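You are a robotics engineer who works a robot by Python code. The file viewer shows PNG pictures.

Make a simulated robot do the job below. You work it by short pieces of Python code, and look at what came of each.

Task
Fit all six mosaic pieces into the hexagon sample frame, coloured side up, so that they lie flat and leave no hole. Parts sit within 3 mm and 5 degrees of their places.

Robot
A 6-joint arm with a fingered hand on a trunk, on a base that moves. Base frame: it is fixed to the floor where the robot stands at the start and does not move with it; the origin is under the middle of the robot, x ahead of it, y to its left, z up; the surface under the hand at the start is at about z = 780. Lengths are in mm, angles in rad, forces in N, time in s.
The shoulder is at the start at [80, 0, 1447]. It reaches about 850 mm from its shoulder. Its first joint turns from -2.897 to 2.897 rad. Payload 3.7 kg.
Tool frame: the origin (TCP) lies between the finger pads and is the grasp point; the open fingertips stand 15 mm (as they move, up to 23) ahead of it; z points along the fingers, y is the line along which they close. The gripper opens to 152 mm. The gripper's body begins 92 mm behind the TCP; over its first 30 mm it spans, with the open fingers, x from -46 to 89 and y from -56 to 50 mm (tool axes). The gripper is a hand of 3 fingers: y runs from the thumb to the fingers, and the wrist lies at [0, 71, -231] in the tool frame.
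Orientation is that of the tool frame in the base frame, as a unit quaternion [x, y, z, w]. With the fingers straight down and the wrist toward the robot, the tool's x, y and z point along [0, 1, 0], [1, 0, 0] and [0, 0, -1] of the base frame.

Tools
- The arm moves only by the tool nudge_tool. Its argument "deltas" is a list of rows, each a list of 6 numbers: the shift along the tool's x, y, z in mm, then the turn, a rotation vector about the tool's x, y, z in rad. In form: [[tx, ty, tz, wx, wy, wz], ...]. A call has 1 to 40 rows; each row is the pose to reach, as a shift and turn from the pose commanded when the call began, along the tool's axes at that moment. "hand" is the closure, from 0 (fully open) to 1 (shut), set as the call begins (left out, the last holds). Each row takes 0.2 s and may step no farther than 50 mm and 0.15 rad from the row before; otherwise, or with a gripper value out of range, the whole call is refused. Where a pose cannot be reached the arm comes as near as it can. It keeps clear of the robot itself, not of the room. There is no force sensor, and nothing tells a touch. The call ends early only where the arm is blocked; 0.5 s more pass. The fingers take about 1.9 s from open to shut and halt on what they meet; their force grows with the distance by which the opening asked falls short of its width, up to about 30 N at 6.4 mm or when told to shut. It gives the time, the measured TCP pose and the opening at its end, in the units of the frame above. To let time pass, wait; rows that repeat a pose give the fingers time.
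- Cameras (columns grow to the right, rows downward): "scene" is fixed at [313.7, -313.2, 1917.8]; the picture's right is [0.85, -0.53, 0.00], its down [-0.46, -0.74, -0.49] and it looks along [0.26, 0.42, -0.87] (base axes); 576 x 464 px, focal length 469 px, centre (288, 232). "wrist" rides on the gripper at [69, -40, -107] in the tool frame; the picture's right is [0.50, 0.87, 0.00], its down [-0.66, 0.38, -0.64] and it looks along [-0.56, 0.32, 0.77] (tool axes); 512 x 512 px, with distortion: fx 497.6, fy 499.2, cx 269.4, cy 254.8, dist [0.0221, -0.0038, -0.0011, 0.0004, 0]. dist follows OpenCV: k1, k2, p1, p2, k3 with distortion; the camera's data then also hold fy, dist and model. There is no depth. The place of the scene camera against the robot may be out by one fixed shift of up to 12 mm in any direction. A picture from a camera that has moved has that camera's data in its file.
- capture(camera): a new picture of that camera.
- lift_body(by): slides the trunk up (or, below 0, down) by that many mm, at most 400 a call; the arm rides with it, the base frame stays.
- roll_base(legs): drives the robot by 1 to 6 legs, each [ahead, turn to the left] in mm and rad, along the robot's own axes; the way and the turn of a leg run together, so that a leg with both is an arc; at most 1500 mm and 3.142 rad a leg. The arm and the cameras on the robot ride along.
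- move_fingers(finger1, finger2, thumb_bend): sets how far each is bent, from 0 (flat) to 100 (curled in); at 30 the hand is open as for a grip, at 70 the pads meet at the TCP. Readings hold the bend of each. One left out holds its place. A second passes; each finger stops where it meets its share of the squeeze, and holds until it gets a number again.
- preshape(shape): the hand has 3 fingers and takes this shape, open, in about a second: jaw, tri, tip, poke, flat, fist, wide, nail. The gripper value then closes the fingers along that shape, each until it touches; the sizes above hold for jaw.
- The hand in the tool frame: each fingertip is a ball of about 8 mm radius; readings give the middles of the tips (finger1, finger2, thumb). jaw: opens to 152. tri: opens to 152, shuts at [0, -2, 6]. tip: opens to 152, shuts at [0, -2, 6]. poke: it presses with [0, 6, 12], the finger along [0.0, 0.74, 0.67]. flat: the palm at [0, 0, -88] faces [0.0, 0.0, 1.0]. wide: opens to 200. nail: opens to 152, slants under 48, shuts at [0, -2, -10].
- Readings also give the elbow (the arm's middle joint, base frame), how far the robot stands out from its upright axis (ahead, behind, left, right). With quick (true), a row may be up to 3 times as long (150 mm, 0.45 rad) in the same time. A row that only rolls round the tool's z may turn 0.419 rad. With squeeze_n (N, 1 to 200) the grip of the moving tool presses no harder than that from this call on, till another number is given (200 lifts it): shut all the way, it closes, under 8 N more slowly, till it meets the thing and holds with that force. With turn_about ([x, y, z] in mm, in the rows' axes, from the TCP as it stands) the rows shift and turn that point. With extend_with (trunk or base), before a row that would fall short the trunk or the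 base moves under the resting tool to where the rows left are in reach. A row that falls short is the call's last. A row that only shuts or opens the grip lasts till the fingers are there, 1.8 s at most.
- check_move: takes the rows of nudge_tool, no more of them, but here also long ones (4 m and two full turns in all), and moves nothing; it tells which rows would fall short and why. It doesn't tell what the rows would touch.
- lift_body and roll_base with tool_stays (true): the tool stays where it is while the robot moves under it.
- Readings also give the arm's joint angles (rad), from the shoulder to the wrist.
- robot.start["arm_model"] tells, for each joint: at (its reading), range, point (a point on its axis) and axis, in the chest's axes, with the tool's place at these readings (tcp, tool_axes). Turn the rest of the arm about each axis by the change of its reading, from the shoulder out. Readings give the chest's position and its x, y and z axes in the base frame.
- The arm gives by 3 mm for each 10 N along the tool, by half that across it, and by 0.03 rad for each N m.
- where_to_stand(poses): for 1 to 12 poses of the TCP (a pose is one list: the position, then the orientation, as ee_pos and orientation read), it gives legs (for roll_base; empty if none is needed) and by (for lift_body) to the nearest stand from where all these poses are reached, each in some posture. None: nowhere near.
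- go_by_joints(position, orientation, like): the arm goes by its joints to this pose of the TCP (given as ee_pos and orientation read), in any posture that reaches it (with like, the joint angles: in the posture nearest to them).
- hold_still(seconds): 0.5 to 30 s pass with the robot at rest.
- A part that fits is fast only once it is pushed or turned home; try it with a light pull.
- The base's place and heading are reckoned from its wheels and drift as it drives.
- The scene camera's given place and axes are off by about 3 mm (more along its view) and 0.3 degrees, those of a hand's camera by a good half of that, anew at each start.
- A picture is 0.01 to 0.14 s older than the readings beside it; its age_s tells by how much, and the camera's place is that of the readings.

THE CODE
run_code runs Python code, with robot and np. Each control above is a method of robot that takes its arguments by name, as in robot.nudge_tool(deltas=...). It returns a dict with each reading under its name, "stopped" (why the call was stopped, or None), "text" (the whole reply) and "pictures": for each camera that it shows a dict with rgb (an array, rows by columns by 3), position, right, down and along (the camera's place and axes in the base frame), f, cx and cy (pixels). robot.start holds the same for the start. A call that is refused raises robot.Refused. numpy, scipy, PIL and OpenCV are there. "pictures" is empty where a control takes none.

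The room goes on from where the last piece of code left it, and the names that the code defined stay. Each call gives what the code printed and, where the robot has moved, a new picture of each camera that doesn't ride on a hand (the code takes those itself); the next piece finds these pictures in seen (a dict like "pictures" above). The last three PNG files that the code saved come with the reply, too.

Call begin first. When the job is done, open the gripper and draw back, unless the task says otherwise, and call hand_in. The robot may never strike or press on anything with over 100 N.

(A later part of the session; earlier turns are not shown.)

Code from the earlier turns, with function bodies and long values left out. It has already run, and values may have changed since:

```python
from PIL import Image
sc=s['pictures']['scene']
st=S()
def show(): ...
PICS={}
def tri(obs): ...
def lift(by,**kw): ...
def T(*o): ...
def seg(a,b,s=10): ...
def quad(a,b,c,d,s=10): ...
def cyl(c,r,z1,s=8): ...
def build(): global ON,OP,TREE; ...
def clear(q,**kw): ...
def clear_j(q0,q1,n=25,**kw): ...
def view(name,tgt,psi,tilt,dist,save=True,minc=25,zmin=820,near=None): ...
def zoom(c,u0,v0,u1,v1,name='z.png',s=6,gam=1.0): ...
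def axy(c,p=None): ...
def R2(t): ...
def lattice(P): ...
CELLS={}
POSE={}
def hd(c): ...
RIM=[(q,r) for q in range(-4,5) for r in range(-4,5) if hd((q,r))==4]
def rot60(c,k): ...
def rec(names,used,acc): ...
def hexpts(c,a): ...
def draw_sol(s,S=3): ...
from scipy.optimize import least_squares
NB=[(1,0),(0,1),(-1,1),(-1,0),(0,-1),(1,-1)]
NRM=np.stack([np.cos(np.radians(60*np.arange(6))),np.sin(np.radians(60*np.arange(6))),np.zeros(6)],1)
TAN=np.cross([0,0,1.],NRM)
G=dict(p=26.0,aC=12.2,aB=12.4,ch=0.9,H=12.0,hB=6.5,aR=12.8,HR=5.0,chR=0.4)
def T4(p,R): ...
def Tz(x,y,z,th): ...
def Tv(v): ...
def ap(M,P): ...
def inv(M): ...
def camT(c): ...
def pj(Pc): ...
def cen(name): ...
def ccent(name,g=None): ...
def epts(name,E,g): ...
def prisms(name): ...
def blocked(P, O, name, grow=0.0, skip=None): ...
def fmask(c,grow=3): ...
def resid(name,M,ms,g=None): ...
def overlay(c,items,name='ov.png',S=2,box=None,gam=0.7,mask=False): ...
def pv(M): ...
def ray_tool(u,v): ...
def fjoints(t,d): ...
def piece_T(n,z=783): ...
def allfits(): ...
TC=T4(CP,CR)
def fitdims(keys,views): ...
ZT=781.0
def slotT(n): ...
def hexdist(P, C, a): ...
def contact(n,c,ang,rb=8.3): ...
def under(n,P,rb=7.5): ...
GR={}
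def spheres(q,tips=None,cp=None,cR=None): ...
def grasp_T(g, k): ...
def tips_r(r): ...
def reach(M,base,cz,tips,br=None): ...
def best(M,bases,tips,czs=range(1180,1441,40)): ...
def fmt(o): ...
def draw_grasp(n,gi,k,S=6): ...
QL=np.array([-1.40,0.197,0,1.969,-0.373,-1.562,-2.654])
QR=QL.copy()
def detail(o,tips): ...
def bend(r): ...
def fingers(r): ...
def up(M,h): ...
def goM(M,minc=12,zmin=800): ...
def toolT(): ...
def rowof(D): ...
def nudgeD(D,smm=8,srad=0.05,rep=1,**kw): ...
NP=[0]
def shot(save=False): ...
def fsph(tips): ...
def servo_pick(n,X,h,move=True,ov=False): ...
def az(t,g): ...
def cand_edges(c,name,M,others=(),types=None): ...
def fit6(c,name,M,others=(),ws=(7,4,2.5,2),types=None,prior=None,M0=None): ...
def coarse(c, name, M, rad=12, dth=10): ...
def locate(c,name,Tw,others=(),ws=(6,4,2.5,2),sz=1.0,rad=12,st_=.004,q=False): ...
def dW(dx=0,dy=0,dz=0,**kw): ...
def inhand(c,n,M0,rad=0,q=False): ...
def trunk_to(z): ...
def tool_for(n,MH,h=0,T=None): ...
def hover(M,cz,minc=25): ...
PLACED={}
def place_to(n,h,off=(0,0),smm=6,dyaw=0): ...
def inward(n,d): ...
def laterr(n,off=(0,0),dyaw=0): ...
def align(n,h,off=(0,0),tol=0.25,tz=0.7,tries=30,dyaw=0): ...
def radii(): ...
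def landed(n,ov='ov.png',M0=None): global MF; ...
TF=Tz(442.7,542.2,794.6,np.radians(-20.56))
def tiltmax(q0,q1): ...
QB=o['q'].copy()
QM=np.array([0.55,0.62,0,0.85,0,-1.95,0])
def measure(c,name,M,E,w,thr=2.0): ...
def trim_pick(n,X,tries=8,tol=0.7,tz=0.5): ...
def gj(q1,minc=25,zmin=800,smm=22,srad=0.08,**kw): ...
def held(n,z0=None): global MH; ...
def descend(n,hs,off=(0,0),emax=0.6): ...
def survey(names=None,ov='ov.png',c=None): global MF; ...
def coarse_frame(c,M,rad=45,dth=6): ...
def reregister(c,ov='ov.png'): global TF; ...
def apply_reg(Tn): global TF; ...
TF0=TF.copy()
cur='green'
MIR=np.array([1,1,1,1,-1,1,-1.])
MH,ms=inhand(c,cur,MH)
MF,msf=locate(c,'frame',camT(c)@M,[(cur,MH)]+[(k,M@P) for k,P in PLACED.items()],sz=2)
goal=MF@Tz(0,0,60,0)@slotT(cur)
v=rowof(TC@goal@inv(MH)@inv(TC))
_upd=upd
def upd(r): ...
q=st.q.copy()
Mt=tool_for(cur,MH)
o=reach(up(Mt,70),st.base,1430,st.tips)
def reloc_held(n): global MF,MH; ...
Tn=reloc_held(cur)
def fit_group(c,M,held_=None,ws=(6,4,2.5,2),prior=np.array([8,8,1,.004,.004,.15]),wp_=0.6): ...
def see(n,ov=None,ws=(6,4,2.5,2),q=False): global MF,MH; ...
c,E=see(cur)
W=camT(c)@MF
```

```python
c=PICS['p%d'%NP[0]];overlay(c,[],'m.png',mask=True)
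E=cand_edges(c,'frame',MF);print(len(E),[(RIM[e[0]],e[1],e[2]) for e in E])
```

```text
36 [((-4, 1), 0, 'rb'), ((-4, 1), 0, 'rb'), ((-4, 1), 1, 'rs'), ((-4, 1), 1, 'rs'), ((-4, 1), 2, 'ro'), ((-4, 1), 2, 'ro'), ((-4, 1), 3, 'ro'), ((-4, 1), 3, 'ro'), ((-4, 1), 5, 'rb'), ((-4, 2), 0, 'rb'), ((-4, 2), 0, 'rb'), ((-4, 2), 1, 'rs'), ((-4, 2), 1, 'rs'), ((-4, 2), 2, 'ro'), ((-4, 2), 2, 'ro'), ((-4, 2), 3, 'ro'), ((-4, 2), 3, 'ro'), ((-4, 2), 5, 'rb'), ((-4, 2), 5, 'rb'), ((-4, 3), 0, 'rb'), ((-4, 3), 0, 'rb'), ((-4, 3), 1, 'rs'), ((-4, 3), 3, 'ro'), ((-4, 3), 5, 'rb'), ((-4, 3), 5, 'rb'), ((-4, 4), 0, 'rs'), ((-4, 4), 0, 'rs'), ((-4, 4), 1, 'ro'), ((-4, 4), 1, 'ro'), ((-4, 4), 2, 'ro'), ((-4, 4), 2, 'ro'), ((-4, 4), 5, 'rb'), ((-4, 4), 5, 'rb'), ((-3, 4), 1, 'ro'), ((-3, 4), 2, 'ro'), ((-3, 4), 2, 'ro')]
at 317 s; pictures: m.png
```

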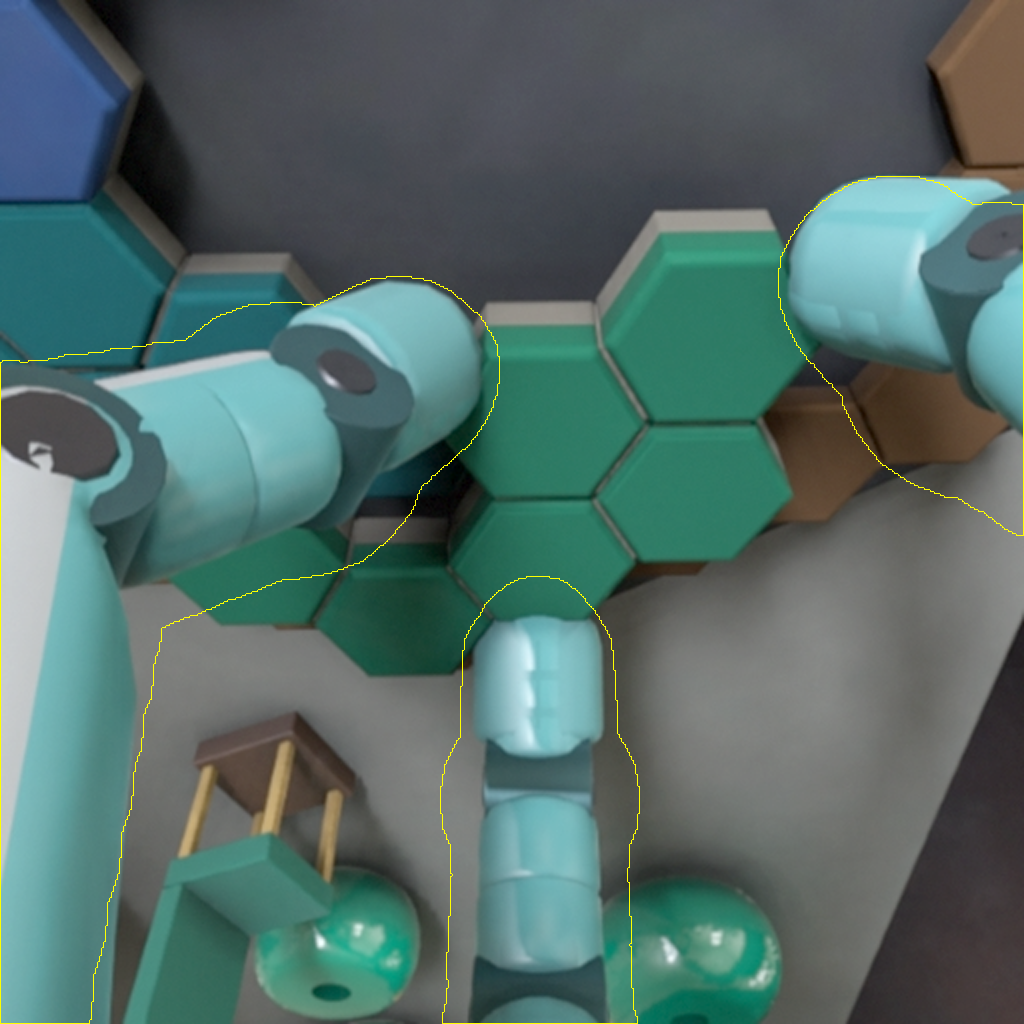

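```python
def cand_edges(c,name,M,others=(),types=None):
    O=inv(M)[:3,3];cs=RIM if name=='frame' else CELLS[name];C=ccent(name);E=[]
    for i,cc in enumerate(cs):
        for j in range(6):
            inner=(cc[0]+NB[j][0],cc[1]+NB[j][1]) in cs
            v=O-(C[i]+NRM[j]*12.5);sl=(v@NRM[j])/(v[2]-8)
            if name=='frame':
                ts=(['rs'] if j<3 else []) if inner else (['ro'] if sl<0.0 else (['rb'] if sl>0.2 else []))
            else:
                ts=(['gs'] if j<3 and abs(sl)<1.05 else []) if inner else (['ti'] if sl<-1 else ['to'] if sl<-0.03 else ['mid','bot'] if sl>0.2 else [])
            for t in ts:
                if types is None or t in types:
                    for s in (-3.8,0,3.8): E.append((i,j,t,s))
    if not E: return E
    P=epts(name,E,G);j=np.array([e[1] for e in E]);i=np.array([e[0] for e in E]);ok=np.ones(len(E),bool)
    if 'fm' not in c: c['fm']=fmask(c,2)
    seam=np.array([e[2] in('rs','gs') for e in E])
    for ds in (-2.3,2.3):
        Q=P+TAN[j]*ds
        ok&=seam|~blocked(Q+NRM[j]*0.3+[0,0,0.5],O,name,0.1,skip=i)
        for n2,M2 in others:
            X=inv(M2)@M;ok&=~blocked(ap(X,Q+[0,0,0.3]),inv(M2)[:3,3],n2,0.25)
        Pc=ap(M,Q);uv=pj(Pc);ins=(uv.min(1)>2)&(uv.max(1)<509)&(Pc[:,2]>20)&(np.abs(Pc[:,:2]).max(1)<0.7*Pc[:,2]);ok&=ins
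        ui=np.clip(np.nan_to_num(uv),0,511).astype(int);ok&=c['fm'][ui[:,1],ui[:,0]]==0
    return [e for e,o in zip(E,ok) if o]
def fit_group(c,M,held_=None,ws=(6,4,2.5,2),prior=np.array([8,8,1,.004,.004,.15]),wp_=0.6):
    M0=M;objs=dict(frame=np.eye(4),**PLACED)
    for w in ws:
        MS={}
        for n,P in objs.items():
            oth=[(k,M@Q) for k,Q in objs.items() if k!=n]+([held_] if held_ else [])
            ty=None if n=='frame' or w<3 else ['to','ti','gs','mid']
            MS[n]=measure(c,n,M@P,cand_edges(c,n,M@P,oth,ty),w)
        def f(v):
            X=M@Tv(v);D=inv(M0)@X
            return np.concatenate([resid(n,X@P,MS[n])*(1 if n=='frame' else wp_) for n,P in objs.items()]+[rowof(D)/prior*0.4])
        def loss(z):
            rho=np.stack([2*(np.sqrt(1+z)-1),(1+z)**-.5,-.5*(1+z)**-1.5]);rho[0,-6:]=z[-6:];rho[1,-6:]=1;rho[2,-6:]=0;return rho
        s=least_squares(f,np.zeros(6),loss=loss,f_scale=0.3*max(1,w/3),x_scale=[1,1,1,.01,.01,.01]);M=M@Tv(s.x)
    return M,[(n,M@P,MS[n]) for n,P in objs.items()]
see(cur);align(cur,16.5,(0,0),tol=0.25,tries=15);see(cur,'ov.png')
```

```text
err [ 0.13  0.42 16.17] tilt,yaw [-0.43  0.3   0.13] | n 53 [(11, 0.58), (14, 0.26), (5, 0.24)] frame [461.52 521.84 796.2  -22.05] hand [10.57 11.3  18.8   0.66 -0.25 29.81]
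0.50/15.8/0.6  0.62/15.8/0.6  0.52/17.0/0.4  0.63/16.9/0.3  1.00/16.6/0.2  0.14/15.5/0.3  aligned
err [-0.04 -0.12 15.68] tilt,yaw [-0.1   0.45  0.12] | n 54 [(13, 0.55), (14, 0.24), (5, 0.27)] frame [461.67 521.51 795.65 -22.09] hand [10.56 11.31 18.78  0.66 -0.31 29.82]
at 320 s; pictures: scene, ov.png
```

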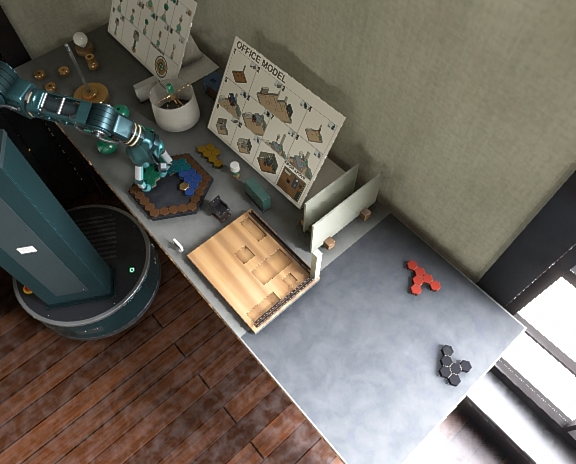

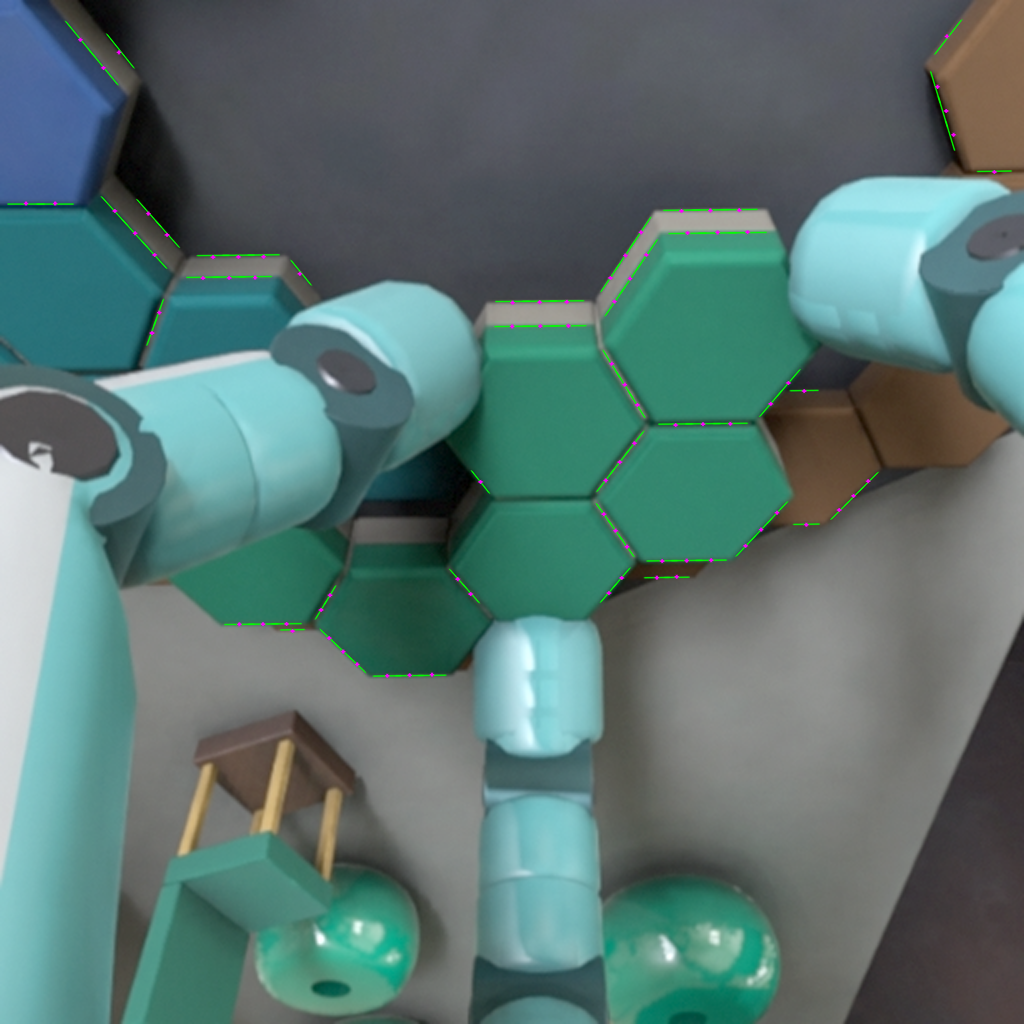

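```python
ok=descend(cur,[11.5,7.5,4.0],emax=0.65);see(cur,'ov.png');print(ok,laterr(cur),'tips in frame',ap(inv(MF)@inv(TC),st.tips).round(1))
```

```text
err [-0.16 -0.55 11.82] tilt,yaw [-0.16  0.15  0.14] | n 54 [(21, 0.49), (13, 0.26), (4, 0.22)] frame [461.25 521.67 796.02 -22.15] hand [10.51 11.35 18.74  0.98 -0.32 29.81]
err [-0.2  -0.71  7.77] tilt,yaw [-0.29  0.08  0.  ] | n 55 [(28, 0.19), (9, 0.17), (4, 0.57)] frame [461.92 522.36 795.17 -21.99] hand [10.51 11.37 18.79  0.86 -0.19 29.82]
off by 0.7357740325879293
err [-0.17 -0.72  7.81] tilt,yaw [-0.3   0.06 -0.01] | n 54 [(28, 0.18), (9, 0.18), (4, 0.55)] frame [461.93 522.35 795.17 -21.98] hand [10.5  11.34 18.74  0.85 -0.21 29.81]
False (np.float64(0.7473853987264565), np.float64(7.584154099639067), np.float64(7.994265159553435)) tips in frame [[-62.5 -17.2  20.7]
 [-60.3  60.   19.1]
 [-21.2  21.7  19.6]]
at 321 s; pictures: scene, ov.png
```

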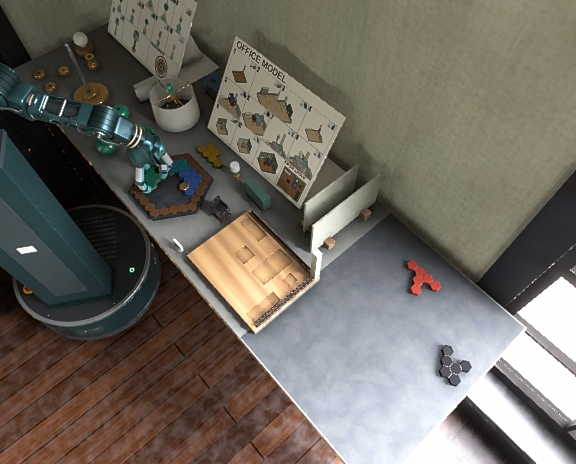

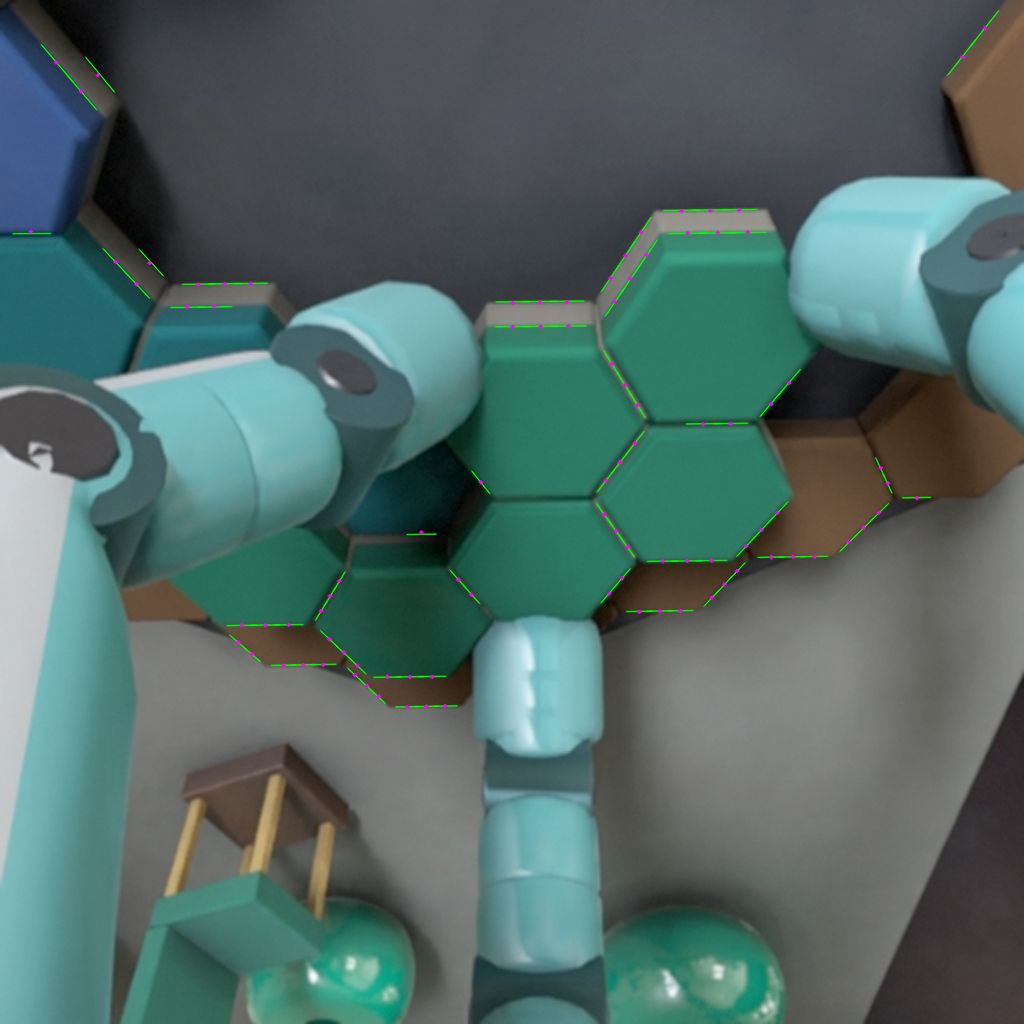

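```python
off=(0.05,0.25)
if align(cur,7.8,off,tol=0.25,tries=20):
    ok=descend(cur,[3.8],off)
see(cur,'ov.png');print(laterr(cur),'tips in frame',ap(inv(MF)@inv(TC),st.tips).round(1))
```

```text
1.01/7.6/0.4  1.00/7.8/0.3  0.40/7.3/0.3  0.31/7.4/0.3  0.47/7.1/0.2  0.78/7.8/0.4  0.54/7.1/0.2  0.38/7.0/0.3  0.10/7.8/0.3  aligned
err [0.01 0.29 3.42] tilt,yaw [ 0.16  0.27 -0.06] | n 55 [(33, 0.18), (13, 0.49), (3, 0.29)] frame [460.93 523.42 794.04 -21.91] hand [10.49 11.39 18.84  0.91 -0.19 29.85]
err [0.04 0.25 3.47] tilt,yaw [ 0.13  0.27 -0.05] | n 55 [(33, 0.19), (11, 0.53), (3, 0.25)] frame [460.92 523.45 794.04 -21.92] hand [10.48 11.37 18.81  0.9  -0.21 29.85]
(np.float64(0.2681028982788252), np.float64(3.329758184674742), np.float64(3.5866015839695606)) tips in frame [[-62.3 -16.3  16. ]
 [-60.1  60.9  15. ]
 [-20.9  22.6  15.2]]
at 326 s; pictures: scene, ov.png
```

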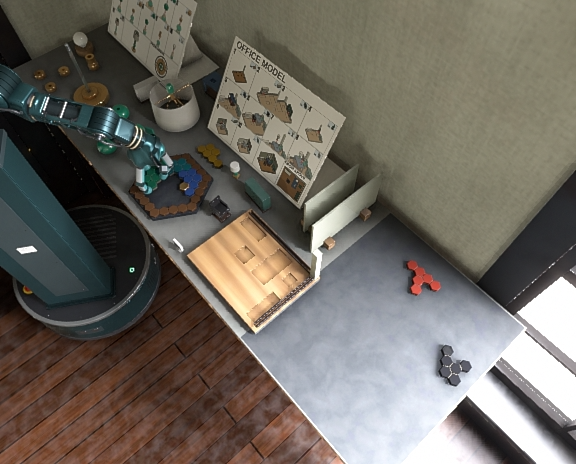

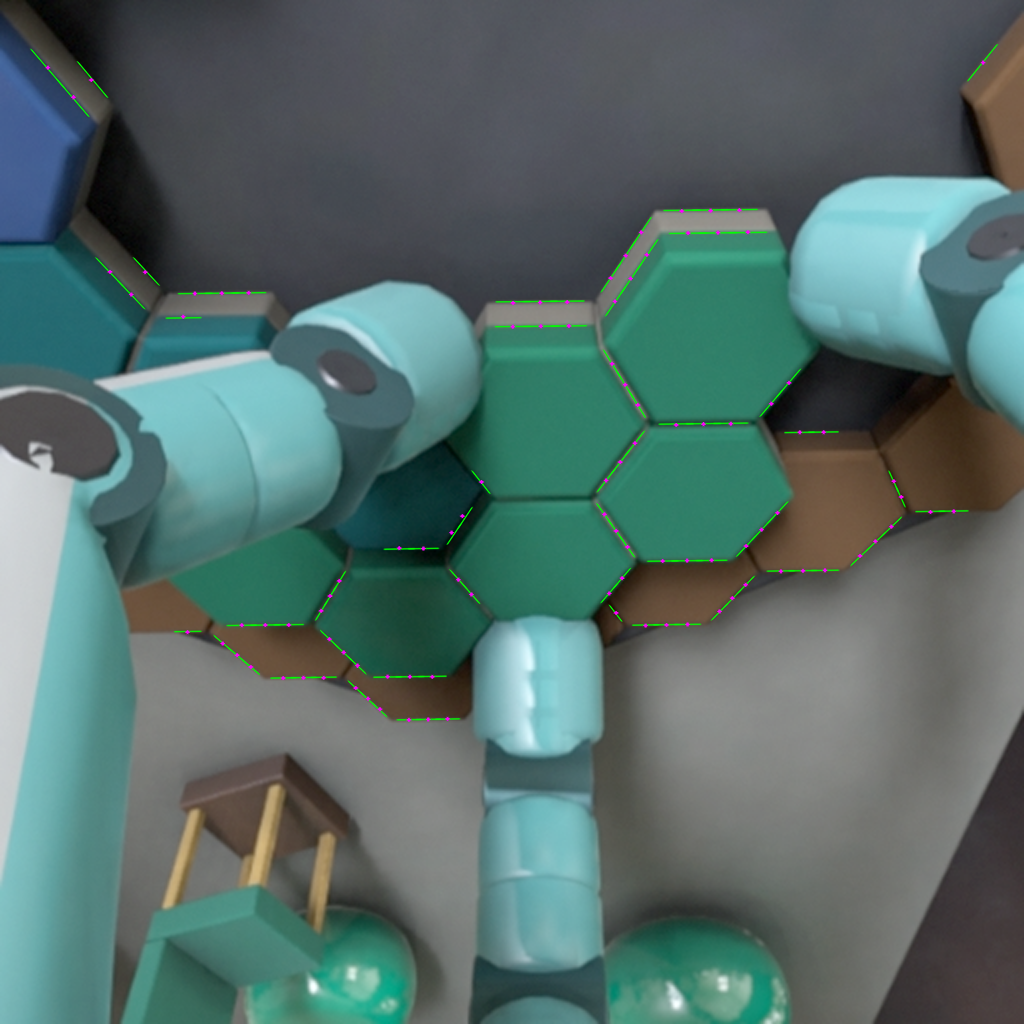

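```python
fingers(radii()+6);upd(robot.hold_still(seconds=0.5));print(radii())
PLACED[cur]=slotT(cur)
lift(40)
c=shot();res=survey(c=c,ov='ov0.png')
```

```text
radii [51.5 50.3 24.4] asked [51.7 49.6 23.8] z [5.8 5.6 6.1]
[51.524 49.728 24.4  ]
frame world [461.94 520.7  794.74  -0.04  -0.1  -21.85] n 48 rms 0.21
cyan   free [ 0.31  0.59 -0.18] [-0.27  0.63 -0.03] rms 0.09 | flat [0.23 0.38] yaw 0.17 n 37 rms 0.15
blue   free [0.18 0.57 0.  ] [ 0.07 -0.11  0.18] rms 0.02 | flat [0.2  0.59] yaw 0.21 n 4 rms 0.02
green  free [ 0.14 -0.09 -0.28] [0.25 0.11 0.52] rms 0.11 | flat [ 0.24 -0.25] yaw 0.61 n 59 rms 0.14
at 328 s; pictures: scene, ov0.png
```

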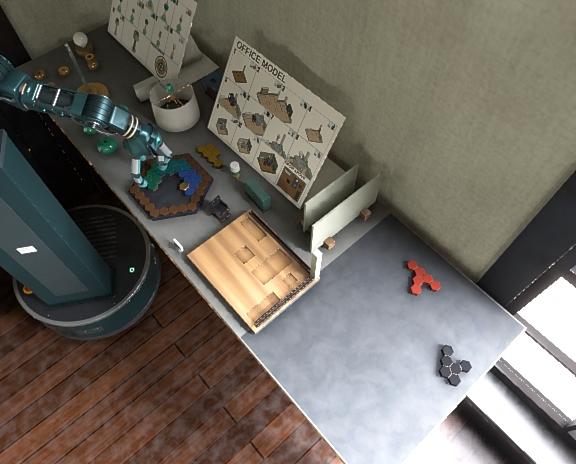

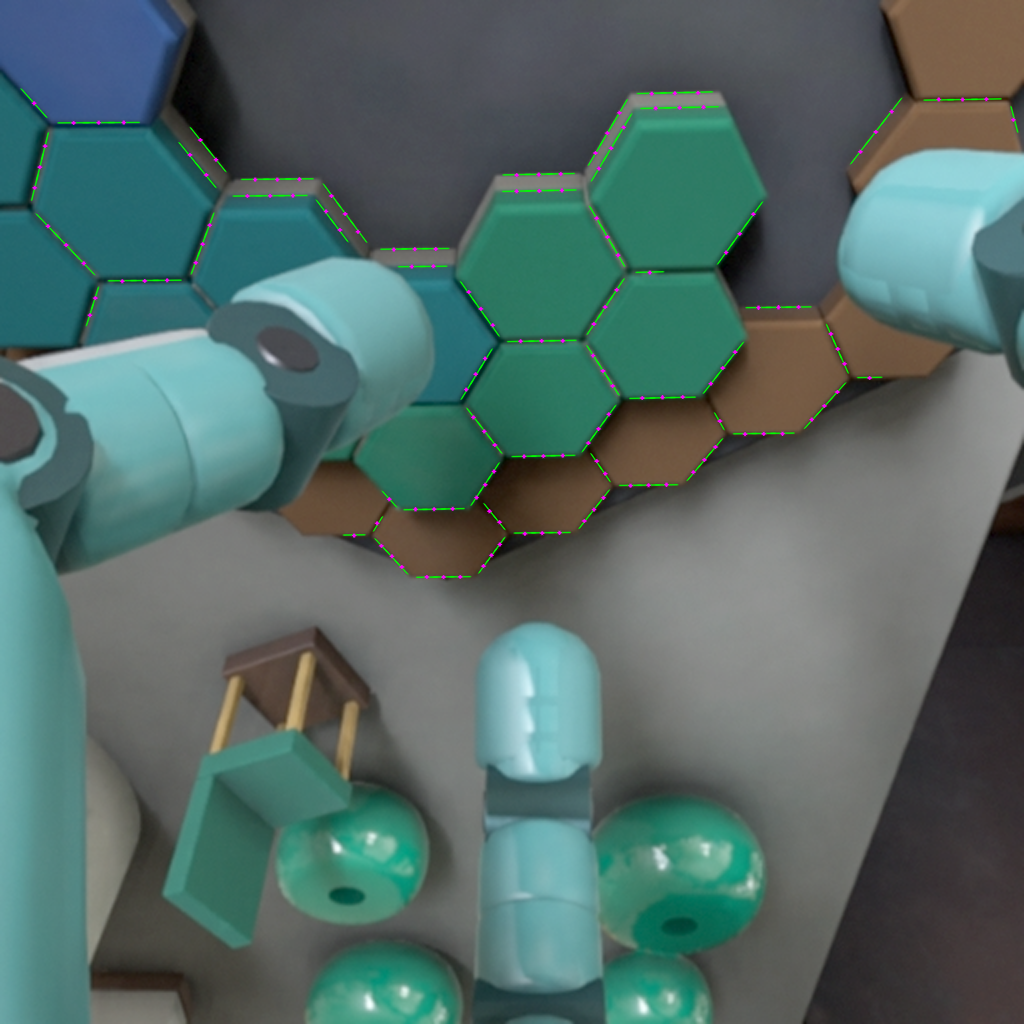

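```python
PLACED['green']=res['green']
trunk_to(1470);q=QL*MIR;q[0]=1.5;gj(q,50)
D=TF@inv(TF0);hd0=np.arctan2(D[1,0],D[0,0]);mid=ap(D,[80,0,0]);print(mid,hd0,st.base)
v=st.base[:2]-mid[:2];h=np.arctan2(v[1],v[0]);print(h,np.linalg.norm(v))
upd(robot.roll_base(legs=[[0,h-st.base[2]]]));show()
upd(robot.roll_base(legs=[[-np.linalg.norm(v),0]]));show()
```

```text
clear 51.3 tip gchair zmin 854.0
[ 87.362 -11.168   0.193] -0.023095877923737233 [ 74.9   798.2     1.186]
1.5861921732751387 809.464384784154
t 334.3 p [ 469.2  946.7 1028.1] psi -141.8 z [ 0.001 -0.003 -1.   ] q [ 1.496  0.194  0.     1.974  0.365 -1.56   2.662] chest [  78.   798.9 1468.3] base [ 76.5   797.8     1.571] w 53.3 bend [47.0, 48.0, 61.0]
t 338.8 p [ 462.1  137.4 1027.6] psi -143.1 z [ 0.001 -0.003 -1.   ] q [ 1.496  0.194  0.     1.974  0.365 -1.56   2.662] chest [  69.1   -1.5 1468.8] base [68.7   -7.2    1.552] w 53.3 bend [47.0, 48.0, 61.0]
at 339 s; pictures: scene
```

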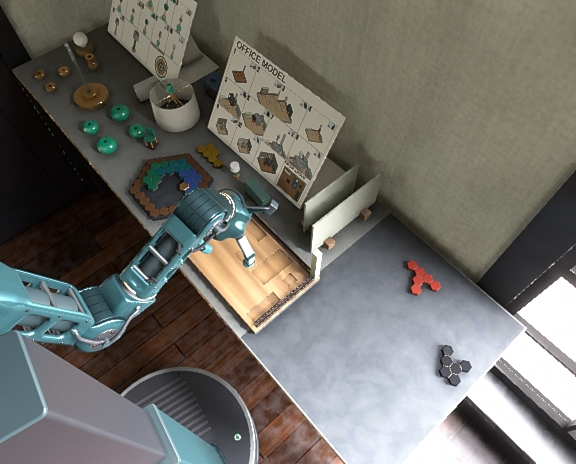

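```python
s_=robot.capture(camera='scene')['pictures']['scene']
A=np.hstack([sc['rgb'][20:170,10:250],s_['rgb'][20:170,10:250]]);Image.fromarray(A).resize((1920,600),Image.BICUBIC).save('cmp.png')
upd(robot.roll_base(legs=[[0,hd0-st.base[2]]]));show()
upd(robot.roll_base(legs=[[215,0]]));show()
fingers([75,75,75])
qa=QL*MIR;qa[0]=1.0;gj(qa)
QMh=np.array([1.0,0.25,0,1.7,0,-1.95,0]);gj(QMh);q=QL.copy();q[0]=1.0;gj(q)
print(clear_j(st.q,QL))
```

```text
t 343.2 p [ 210.3 -397.4 1027. ] psi 127.2 z [ 0.  0. -1.] q [ 1.496  0.195  0.     1.972  0.365 -1.559  2.662] chest [  68.6   -4.4 1468.6] base [67.8  -6.8  -0.02] w 53.3 bend [47.0, 48.0, 61.0]
t 345.5 p [ 425.  -399.6 1027.8] psi 127.3 z [-0.001 -0.003 -1.   ] q [ 1.496  0.195  0.     1.972  0.363 -1.559  2.662] chest [ 281.8   -5.3 1468.5] base [279.7   -3.7   -0.01] w 53.3 bend [47.0, 48.0, 61.0]
radii [73.6 72.4 69.8] asked [75 75 75] z [6.2 6.1 6.9]
clear 244.0 upper post zmin 1011.8
clear 243.8 upper post zmin 925.9
clear 244.6 upper post zmin 926.6
((np.float64(65.7), 'tip', np.str_('post')), np.float64(1013.4))
at 364 s; pictures: scene, cmp.png
```

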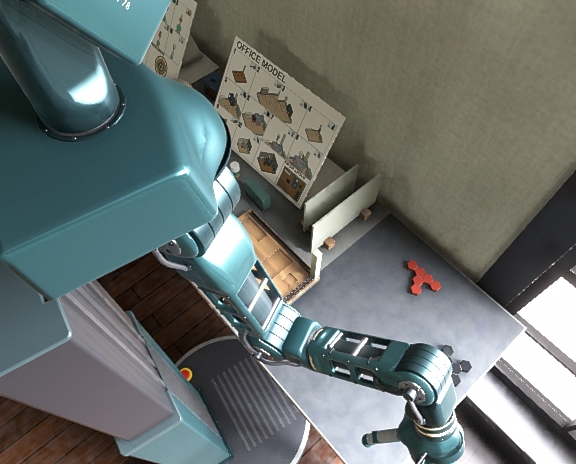

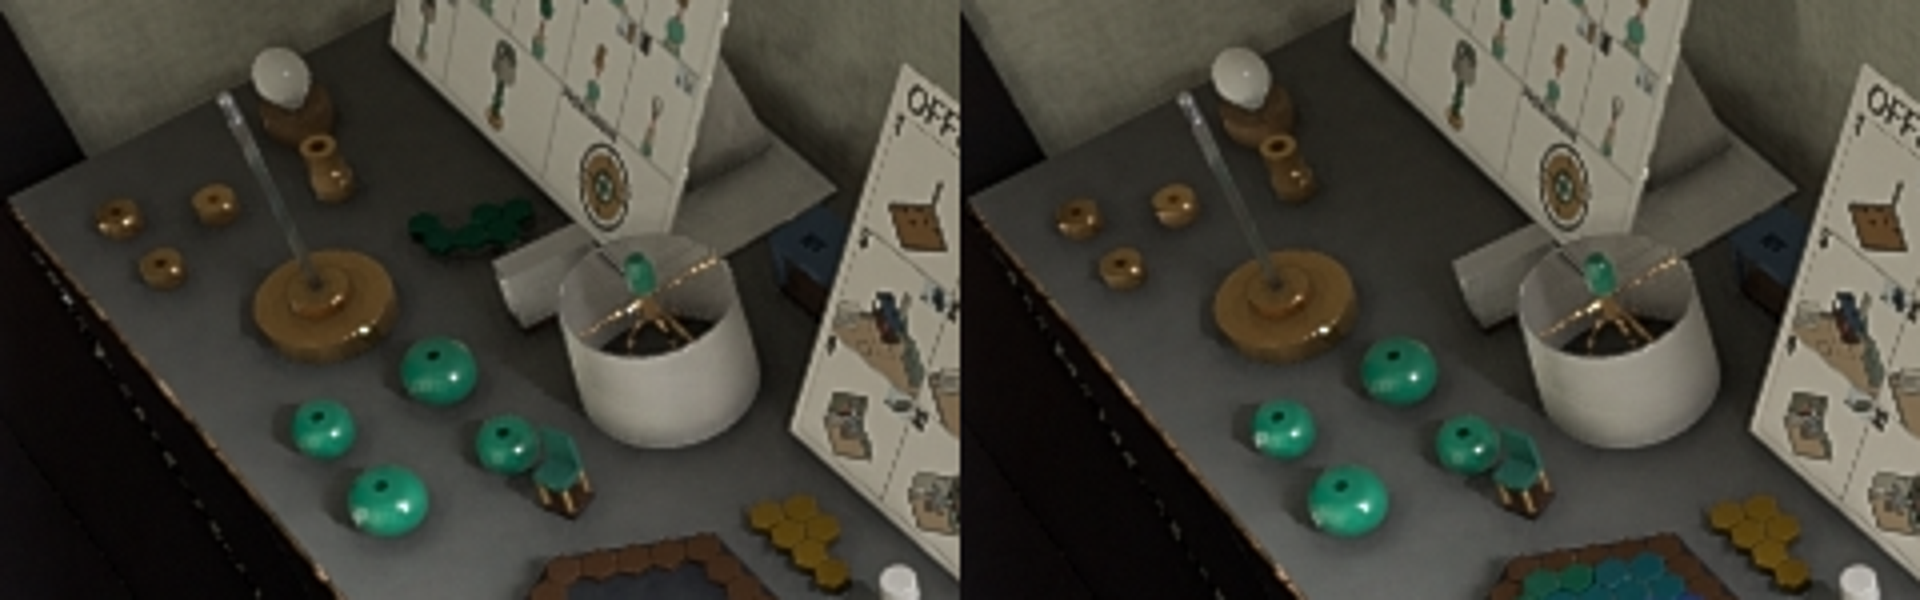

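```python
gj(QL,50)
view('s4',[450,535,800],200,5,350,save=False,near=st.q,minc=50)
Tn=reregister(PICS['s4'],ov=None);apply_reg(Tn)
trunk_to(1400)
view('s5',TF[:3,3]+[0,0,8],205,12,270,save=False,near=st.q)
Tn=reregister(PICS['s5'],ov=None);apply_reg(Tn)
res=survey(c=PICS['s5']);show()
```

```text
clear 65.7 tip post zmin 1013.4
s4 [-1.35  0.5   0.    1.26 -0.65 -1.38 -2.19] [550. 451. 973.]
clear 114.3 tip minilamp zmin 951.8
frame world [444.98 537.99 796.07  -0.37  -0.32 -21.11] n 259 rms 0.47
shift at frame [-17.5  15.5   1.3] turn 0.77
s5 [-1.51  0.67  0.    0.99 -0.78 -1.39 -2.11] [503. 497. 921.]
clear 43.5 tip minilamp zmin 883.3
frame world [443.94 537.34 794.95  -0.16  -0.47 -21.09] n 202 rms 0.24
shift at frame [-1.  -0.6 -1.1] turn 0.02
frame world [443.94 537.35 794.95  -0.17  -0.47 -21.09] n 205 rms 0.25
cyan   free [0.72 0.04 0.54] [1.02 0.92 0.1 ] rms 0.30 | flat [0.31 0.32] yaw 0.39 n 66 rms 0.41
blue   free [0.03 0.37 0.71] [-1.88  0.91  0.57] rms 0.29 | flat [-0.24  0.7 ] yaw 0.05 n 64 rms 0.45
green  free [ 0.56 -0.33  0.38] [-0.44 -0.45  0.72] rms 0.12 | flat [ 0.29 -0.15] yaw 0.4 n 65 rms 0.15
t 379.3 p [504.5 496.5 921.8] psi -154.4 z [ 0.166 -0.125 -0.978] q [-1.503  0.667  0.     0.99  -0.775 -1.391 -2.119] chest [ 280.7   -4.8 1399.9] base [279.6   -3.7   -0.01] w 118.2 bend [34.0, 34.0, 34.0]
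at 379 s; pictures: scene, ov.png
```

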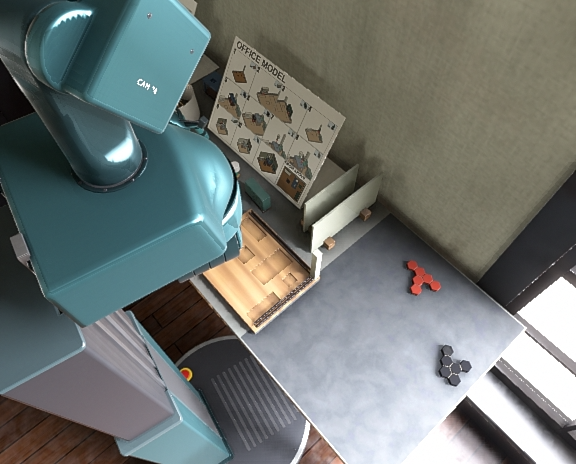

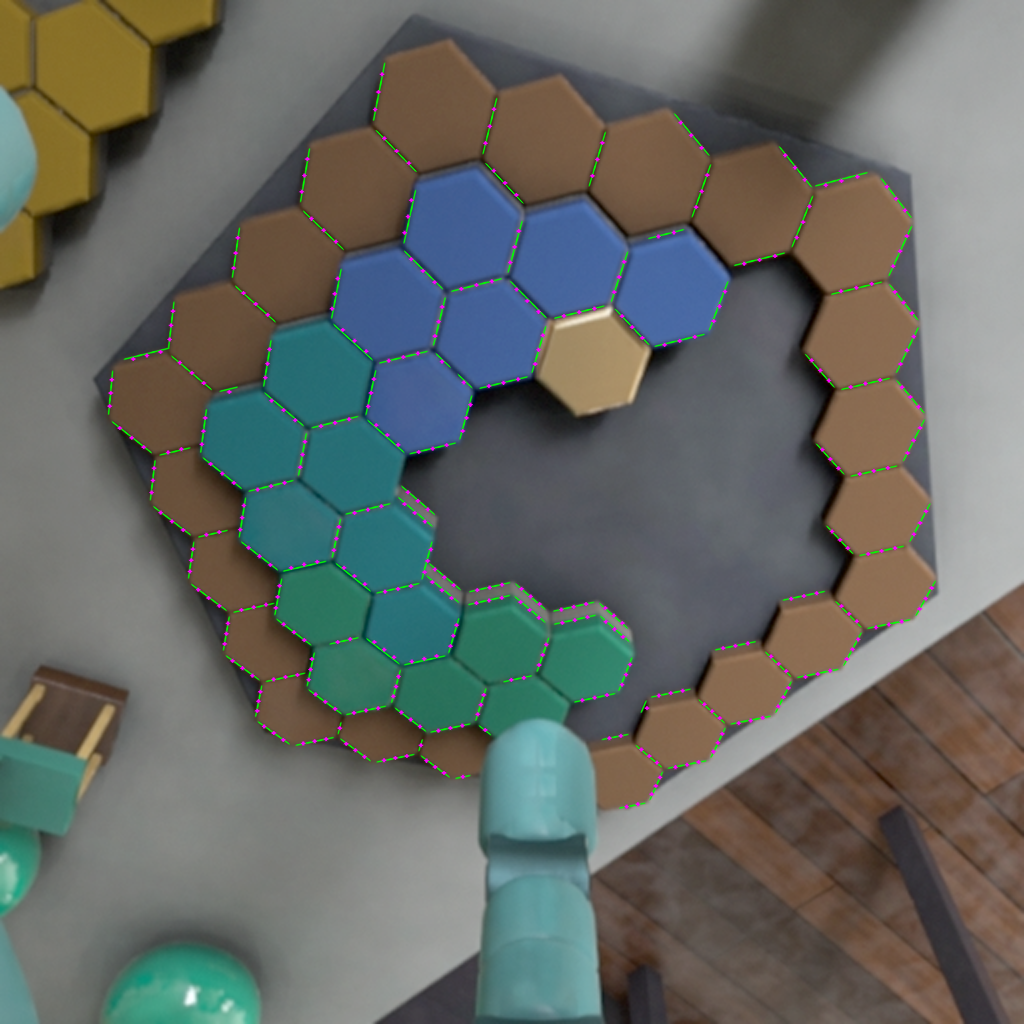

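```python
PLACED.update(res)
for n,gs in dict(black=[0,3,4,1,2],red=[0,2]).items():
    for gi in gs:
        for k in range(3):
            X,r=grasp_T(GR[n][gi],k);a=best(piece_T(n,ZT)@X,[st.base],tips_r(r+4),range(1180,1461,40));b=best(TF@slotT(n)@X,[st.base],tips_r(r),range(1180,1461,40))
            if a and b: print(n,gi,k,r.round(),'PICK',fmt(a)[:42],' | PLACE',fmt(b)[:42])
Image.fromarray(np.hstack([draw_grasp('black',0,0,3),draw_grasp('black',3,0,3),draw_grasp('red',0,2,3),draw_grasp('red',2,2,3)])).save('g2.png')
trunk_to(1470);gj(QL);gj(QR,45)
```

```text
black 0 0 [47. 47. 47.] PICK rp -162 m 0.37 el 0.91 cl 153 cz 1380 base  | PLACE rp  133 m 0.60 el 1.22 cl 113 cz 1260 base
black 0 1 [47. 47. 47.] PICK rp  -42 m 0.00 el 0.36 cl 115 cz 1220 base  | PLACE rp -106 m 0.52 el 0.84 cl 106 cz 1300 base
black 3 0 [47. 21. 47.] PICK rp -104 m 0.57 el 0.85 cl 112 cz 1340 base  | PLACE rp -169 m 0.17 el 0.82 cl 105 cz 1380 base
black 3 2 [21. 47. 47.] PICK rp  135 m 0.57 el 1.40 cl 105 cz 1260 base  | PLACE rp   70 m 0.12 el 0.58 cl 121 cz 1220 base
black 4 0 [60. 60. 34.] PICK rp -163 m 0.35 el 0.83 cl 138 cz 1380 base  | PLACE rp  133 m 0.53 el 1.24 cl 114 cz 1220 base
black 1 0 [21. 21. 73.] PICK rp -161 m 0.46 el 0.84 cl 177 cz 1420 base  | PLACE rp  131 m 0.54 el 1.32 cl 107 cz 1260 base
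black 2 0 [47. 21. 73.] PICK rp -101 m 0.53 el 0.87 cl 133 cz 1340 base  | PLACE rp -168 m 0.23 el 0.77 cl 126 cz 1420 base
black 2 2 [21. 73. 47.] PICK rp  138 m 0.58 el 1.44 cl 115 cz 1260 base  | PLACE rp   71 m 0.29 el 0.48 cl 104 cz 1300 base
red 0 2 [47. 21. 47.] PICK rp  108 m 0.52 el 0.56 cl  21 cz 1340 base  | PLACE rp -105 m 0.62 el 0.85 cl 103 cz 1380 base
red 2 2 [21. 21. 73.] PICK rp  105 m 0.52 el 0.88 cl  21 cz 1300 base  | PLACE rp -102 m 0.58 el 0.87 cl  84 cz 1380 base
clear 141.3 tip chair zmin 961.5
clear 71.2 tip post zmin 1014.2
at 390 s; pictures: scene, g2.png
```

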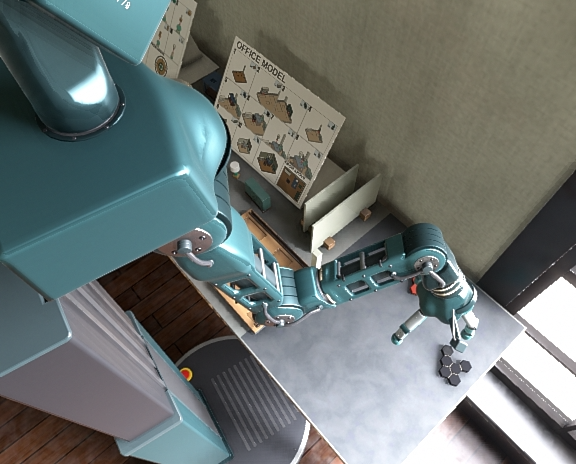

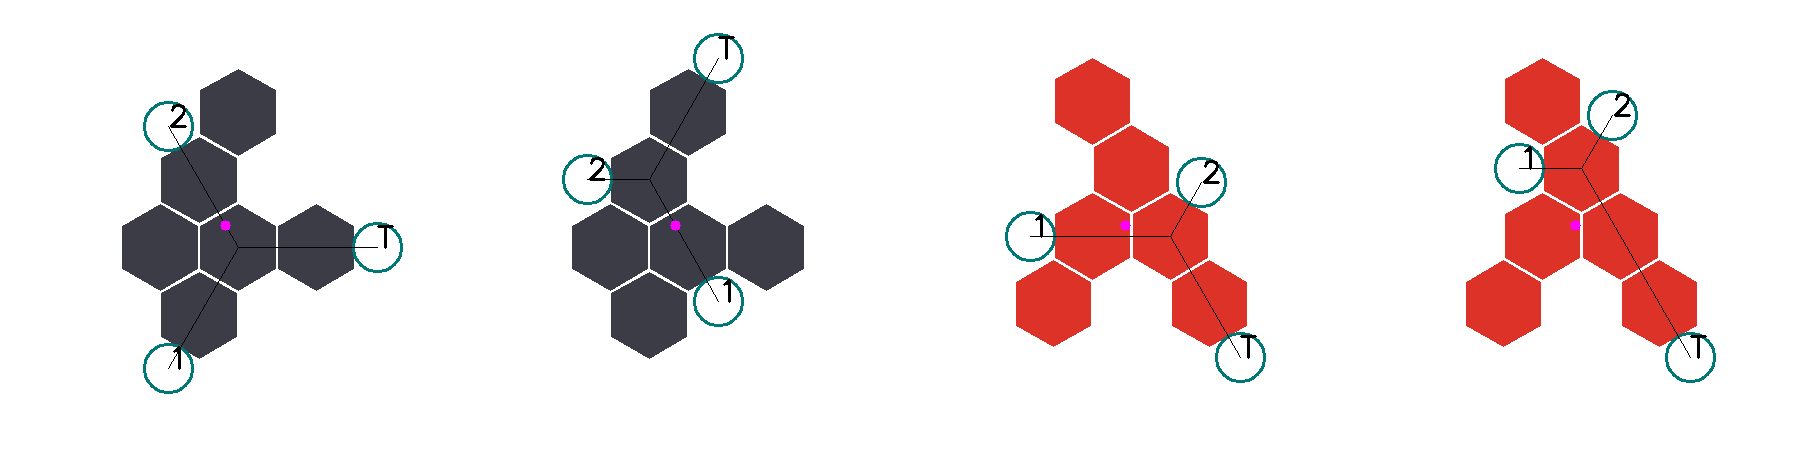

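```python
cur='black';GX,GRr=grasp_T(GR[cur][0],0)
fingers(GRr+5);upd(robot.hold_still(seconds=0.5))
Mg=piece_T(cur,ZT)@GX
o=reach(up(Mg,40),st.base,1400,st.tips);print(fmt(o),o['q'],detail(o,st.tips))
gj(QM);gj(QB);gj(o['q']);trunk_to(1400);show()
c=shot();M,ms=locate(c,cur,piece_T(cur,ZT),rad=20);overlay(c,[(cur,M,ms)]);print(POSE[cur])
```

```text
radii [54.1 54.9 54.8] asked [51.6 51.6 51.6] z [6.7 6.8 7.5]
rp -162 m 0.33 el 1.02 cl 153 cz 1400 base [279.6, -3.7, -0.01] [ 0.654  0.5    0.     1.025  0.295 -0.88   2.672] upper:post 195 fore:post 208 wrist:backwall 155 palm:backwall 153 cam:backwall 177 finger:backwall 130 tip:backwall 145
clear 116.5 tip backwall zmin 883.7
clear 108.1 cam backwall zmin 871.1
clear 106.8 cam backwall zmin 872.8
t 409.9 p [ 784.8 -310.5  838.6] psi 162.2 z [ 0.     0.003 -1.   ] q [ 0.656  0.503  0.     1.016  0.302 -0.874  2.667] chest [ 280.6   -6.4 1399.7] base [279.6   -3.7   -0.01] w 75.4 bend [47.0, 47.0, 47.0]
black world [ 781.13 -297.07  781.55    0.14    0.06  -17.61] n 94 rms 0.37
[ 782.714 -297.433   -0.308]
at 410 s; pictures: scene, ov.png
```

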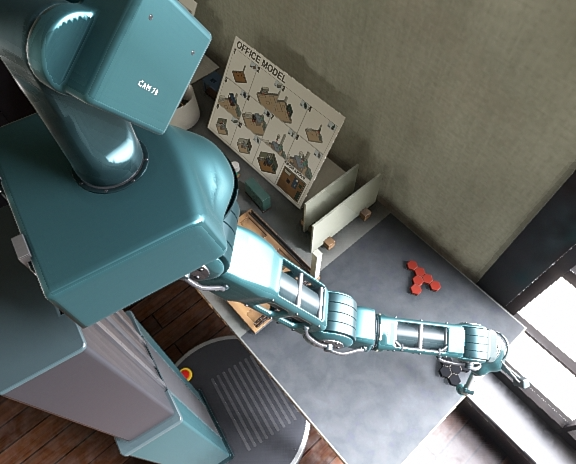

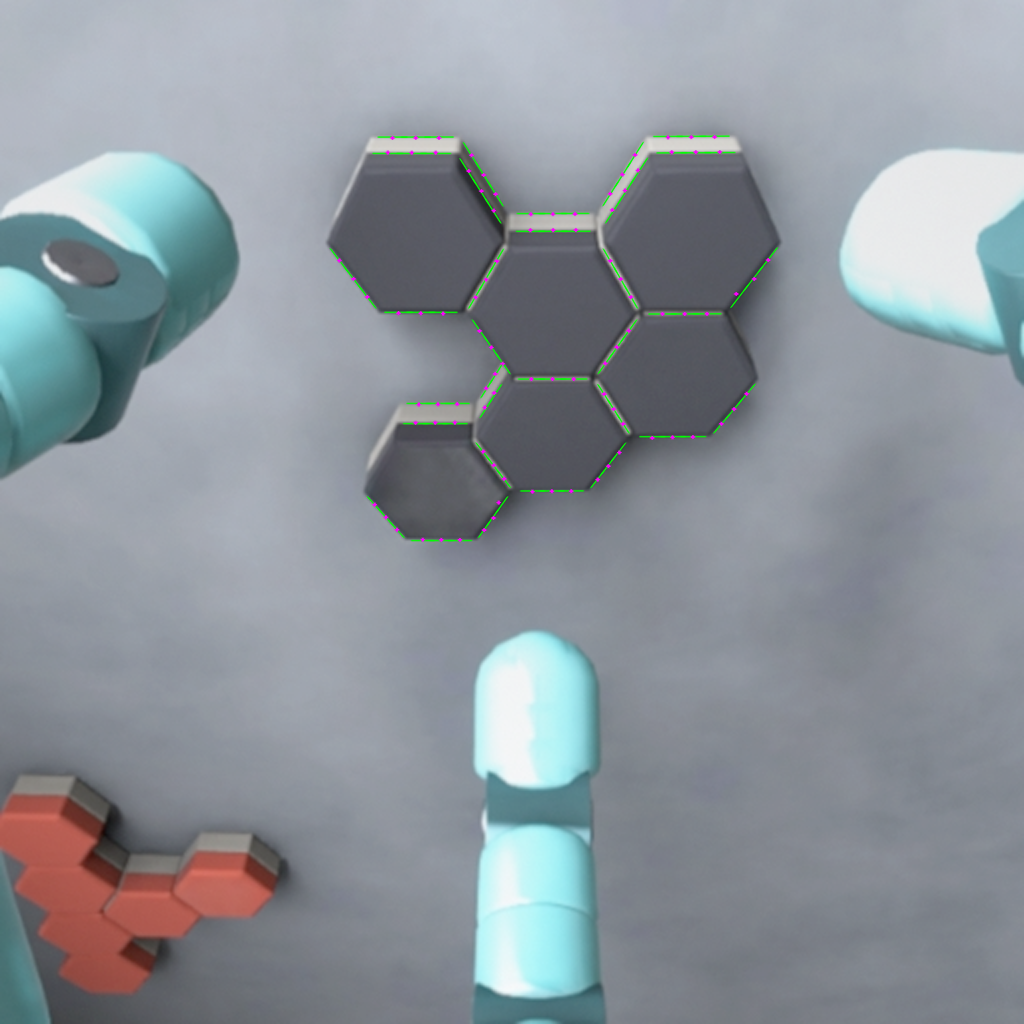

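```python
def pick(n,X,r):
    global MH
    servo_pick(n,X,15);servo_pick(n,X,1);MH=trim_pick(n,up(X,-0.3))
    fingers(r-0.5)
    fingers(r-[8,8,4]);upd(robot.hold_still(seconds=0.5));c=shot();MH,ms=inhand(c,n,MH,6);print(pv(X))
    lift(8);held(n);upd(robot.hold_still(seconds=1.5));held(n)
    print('tips in piece',ap(inv(MH)@inv(TC),st.tips).round(1))
    c=shot();M,ms=inhand(c,n,MH);overlay(c,[(n,M,ms)])
trunk_to(1385)
pick(cur,GX,GRr)
```

```text
black world [ 782.1  -297.19  781.72    0.05    0.14  -17.66] n 99 rms 0.30
  tool off target (piece frame): [ 4.09 -2.67 23.75] rot deg [ 0.25 -0.04 -0.12]
black world [ 781.21 -298.36  781.24    0.07    0.02  -17.57] n 93 rms 0.43
  tool off target (piece frame): [-1.03  0.06 15.15] rot deg [ 0.2  -0.08 -0.18]
[ 0.6 -0.3  1.4] [ 0.4 -0.3  0.3] ok
radii [47.4 46.  45. ] asked [46.1 46.1 46.1] z [6.  5.9 6.8]
radii [45.4 44.1 44.6] asked [38.6 38.6 42.6] z [7.  6.9 4.7]
tool in piece [  5.24  -7.88  18.27  -1.42  -0.01 -90.03] n 89 rms 0.34 radii [45.4 44.1 44.6] [7.  6.9 4.7]
[  4.33  -7.51  18.5    0.     0.   -90.  ]
tool in piece [  5.36  -7.86  18.55  -1.94  -0.11 -90.03] n 86 rms 0.33 radii [45.4 44.1 44.6] [7.  6.9 4.7]
tool in piece [  5.36  -7.86  18.54  -1.94  -0.11 -90.03] n 86 rms 0.33 radii [45.4 44.1 44.6] [7.  6.9 4.7]
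tips in piece [[-17.4 -47.3  12.4]
 [-16.9  30.3  12.3]
 [ 49.8  -8.5  12.3]]
tool in piece [  5.37  -7.87  18.55  -1.94  -0.11 -90.03] n 86 rms 0.33 radii [45.4 44.1 44.6] [7.  6.9 4.7]
at 418 s; pictures: scene, ov.png
```

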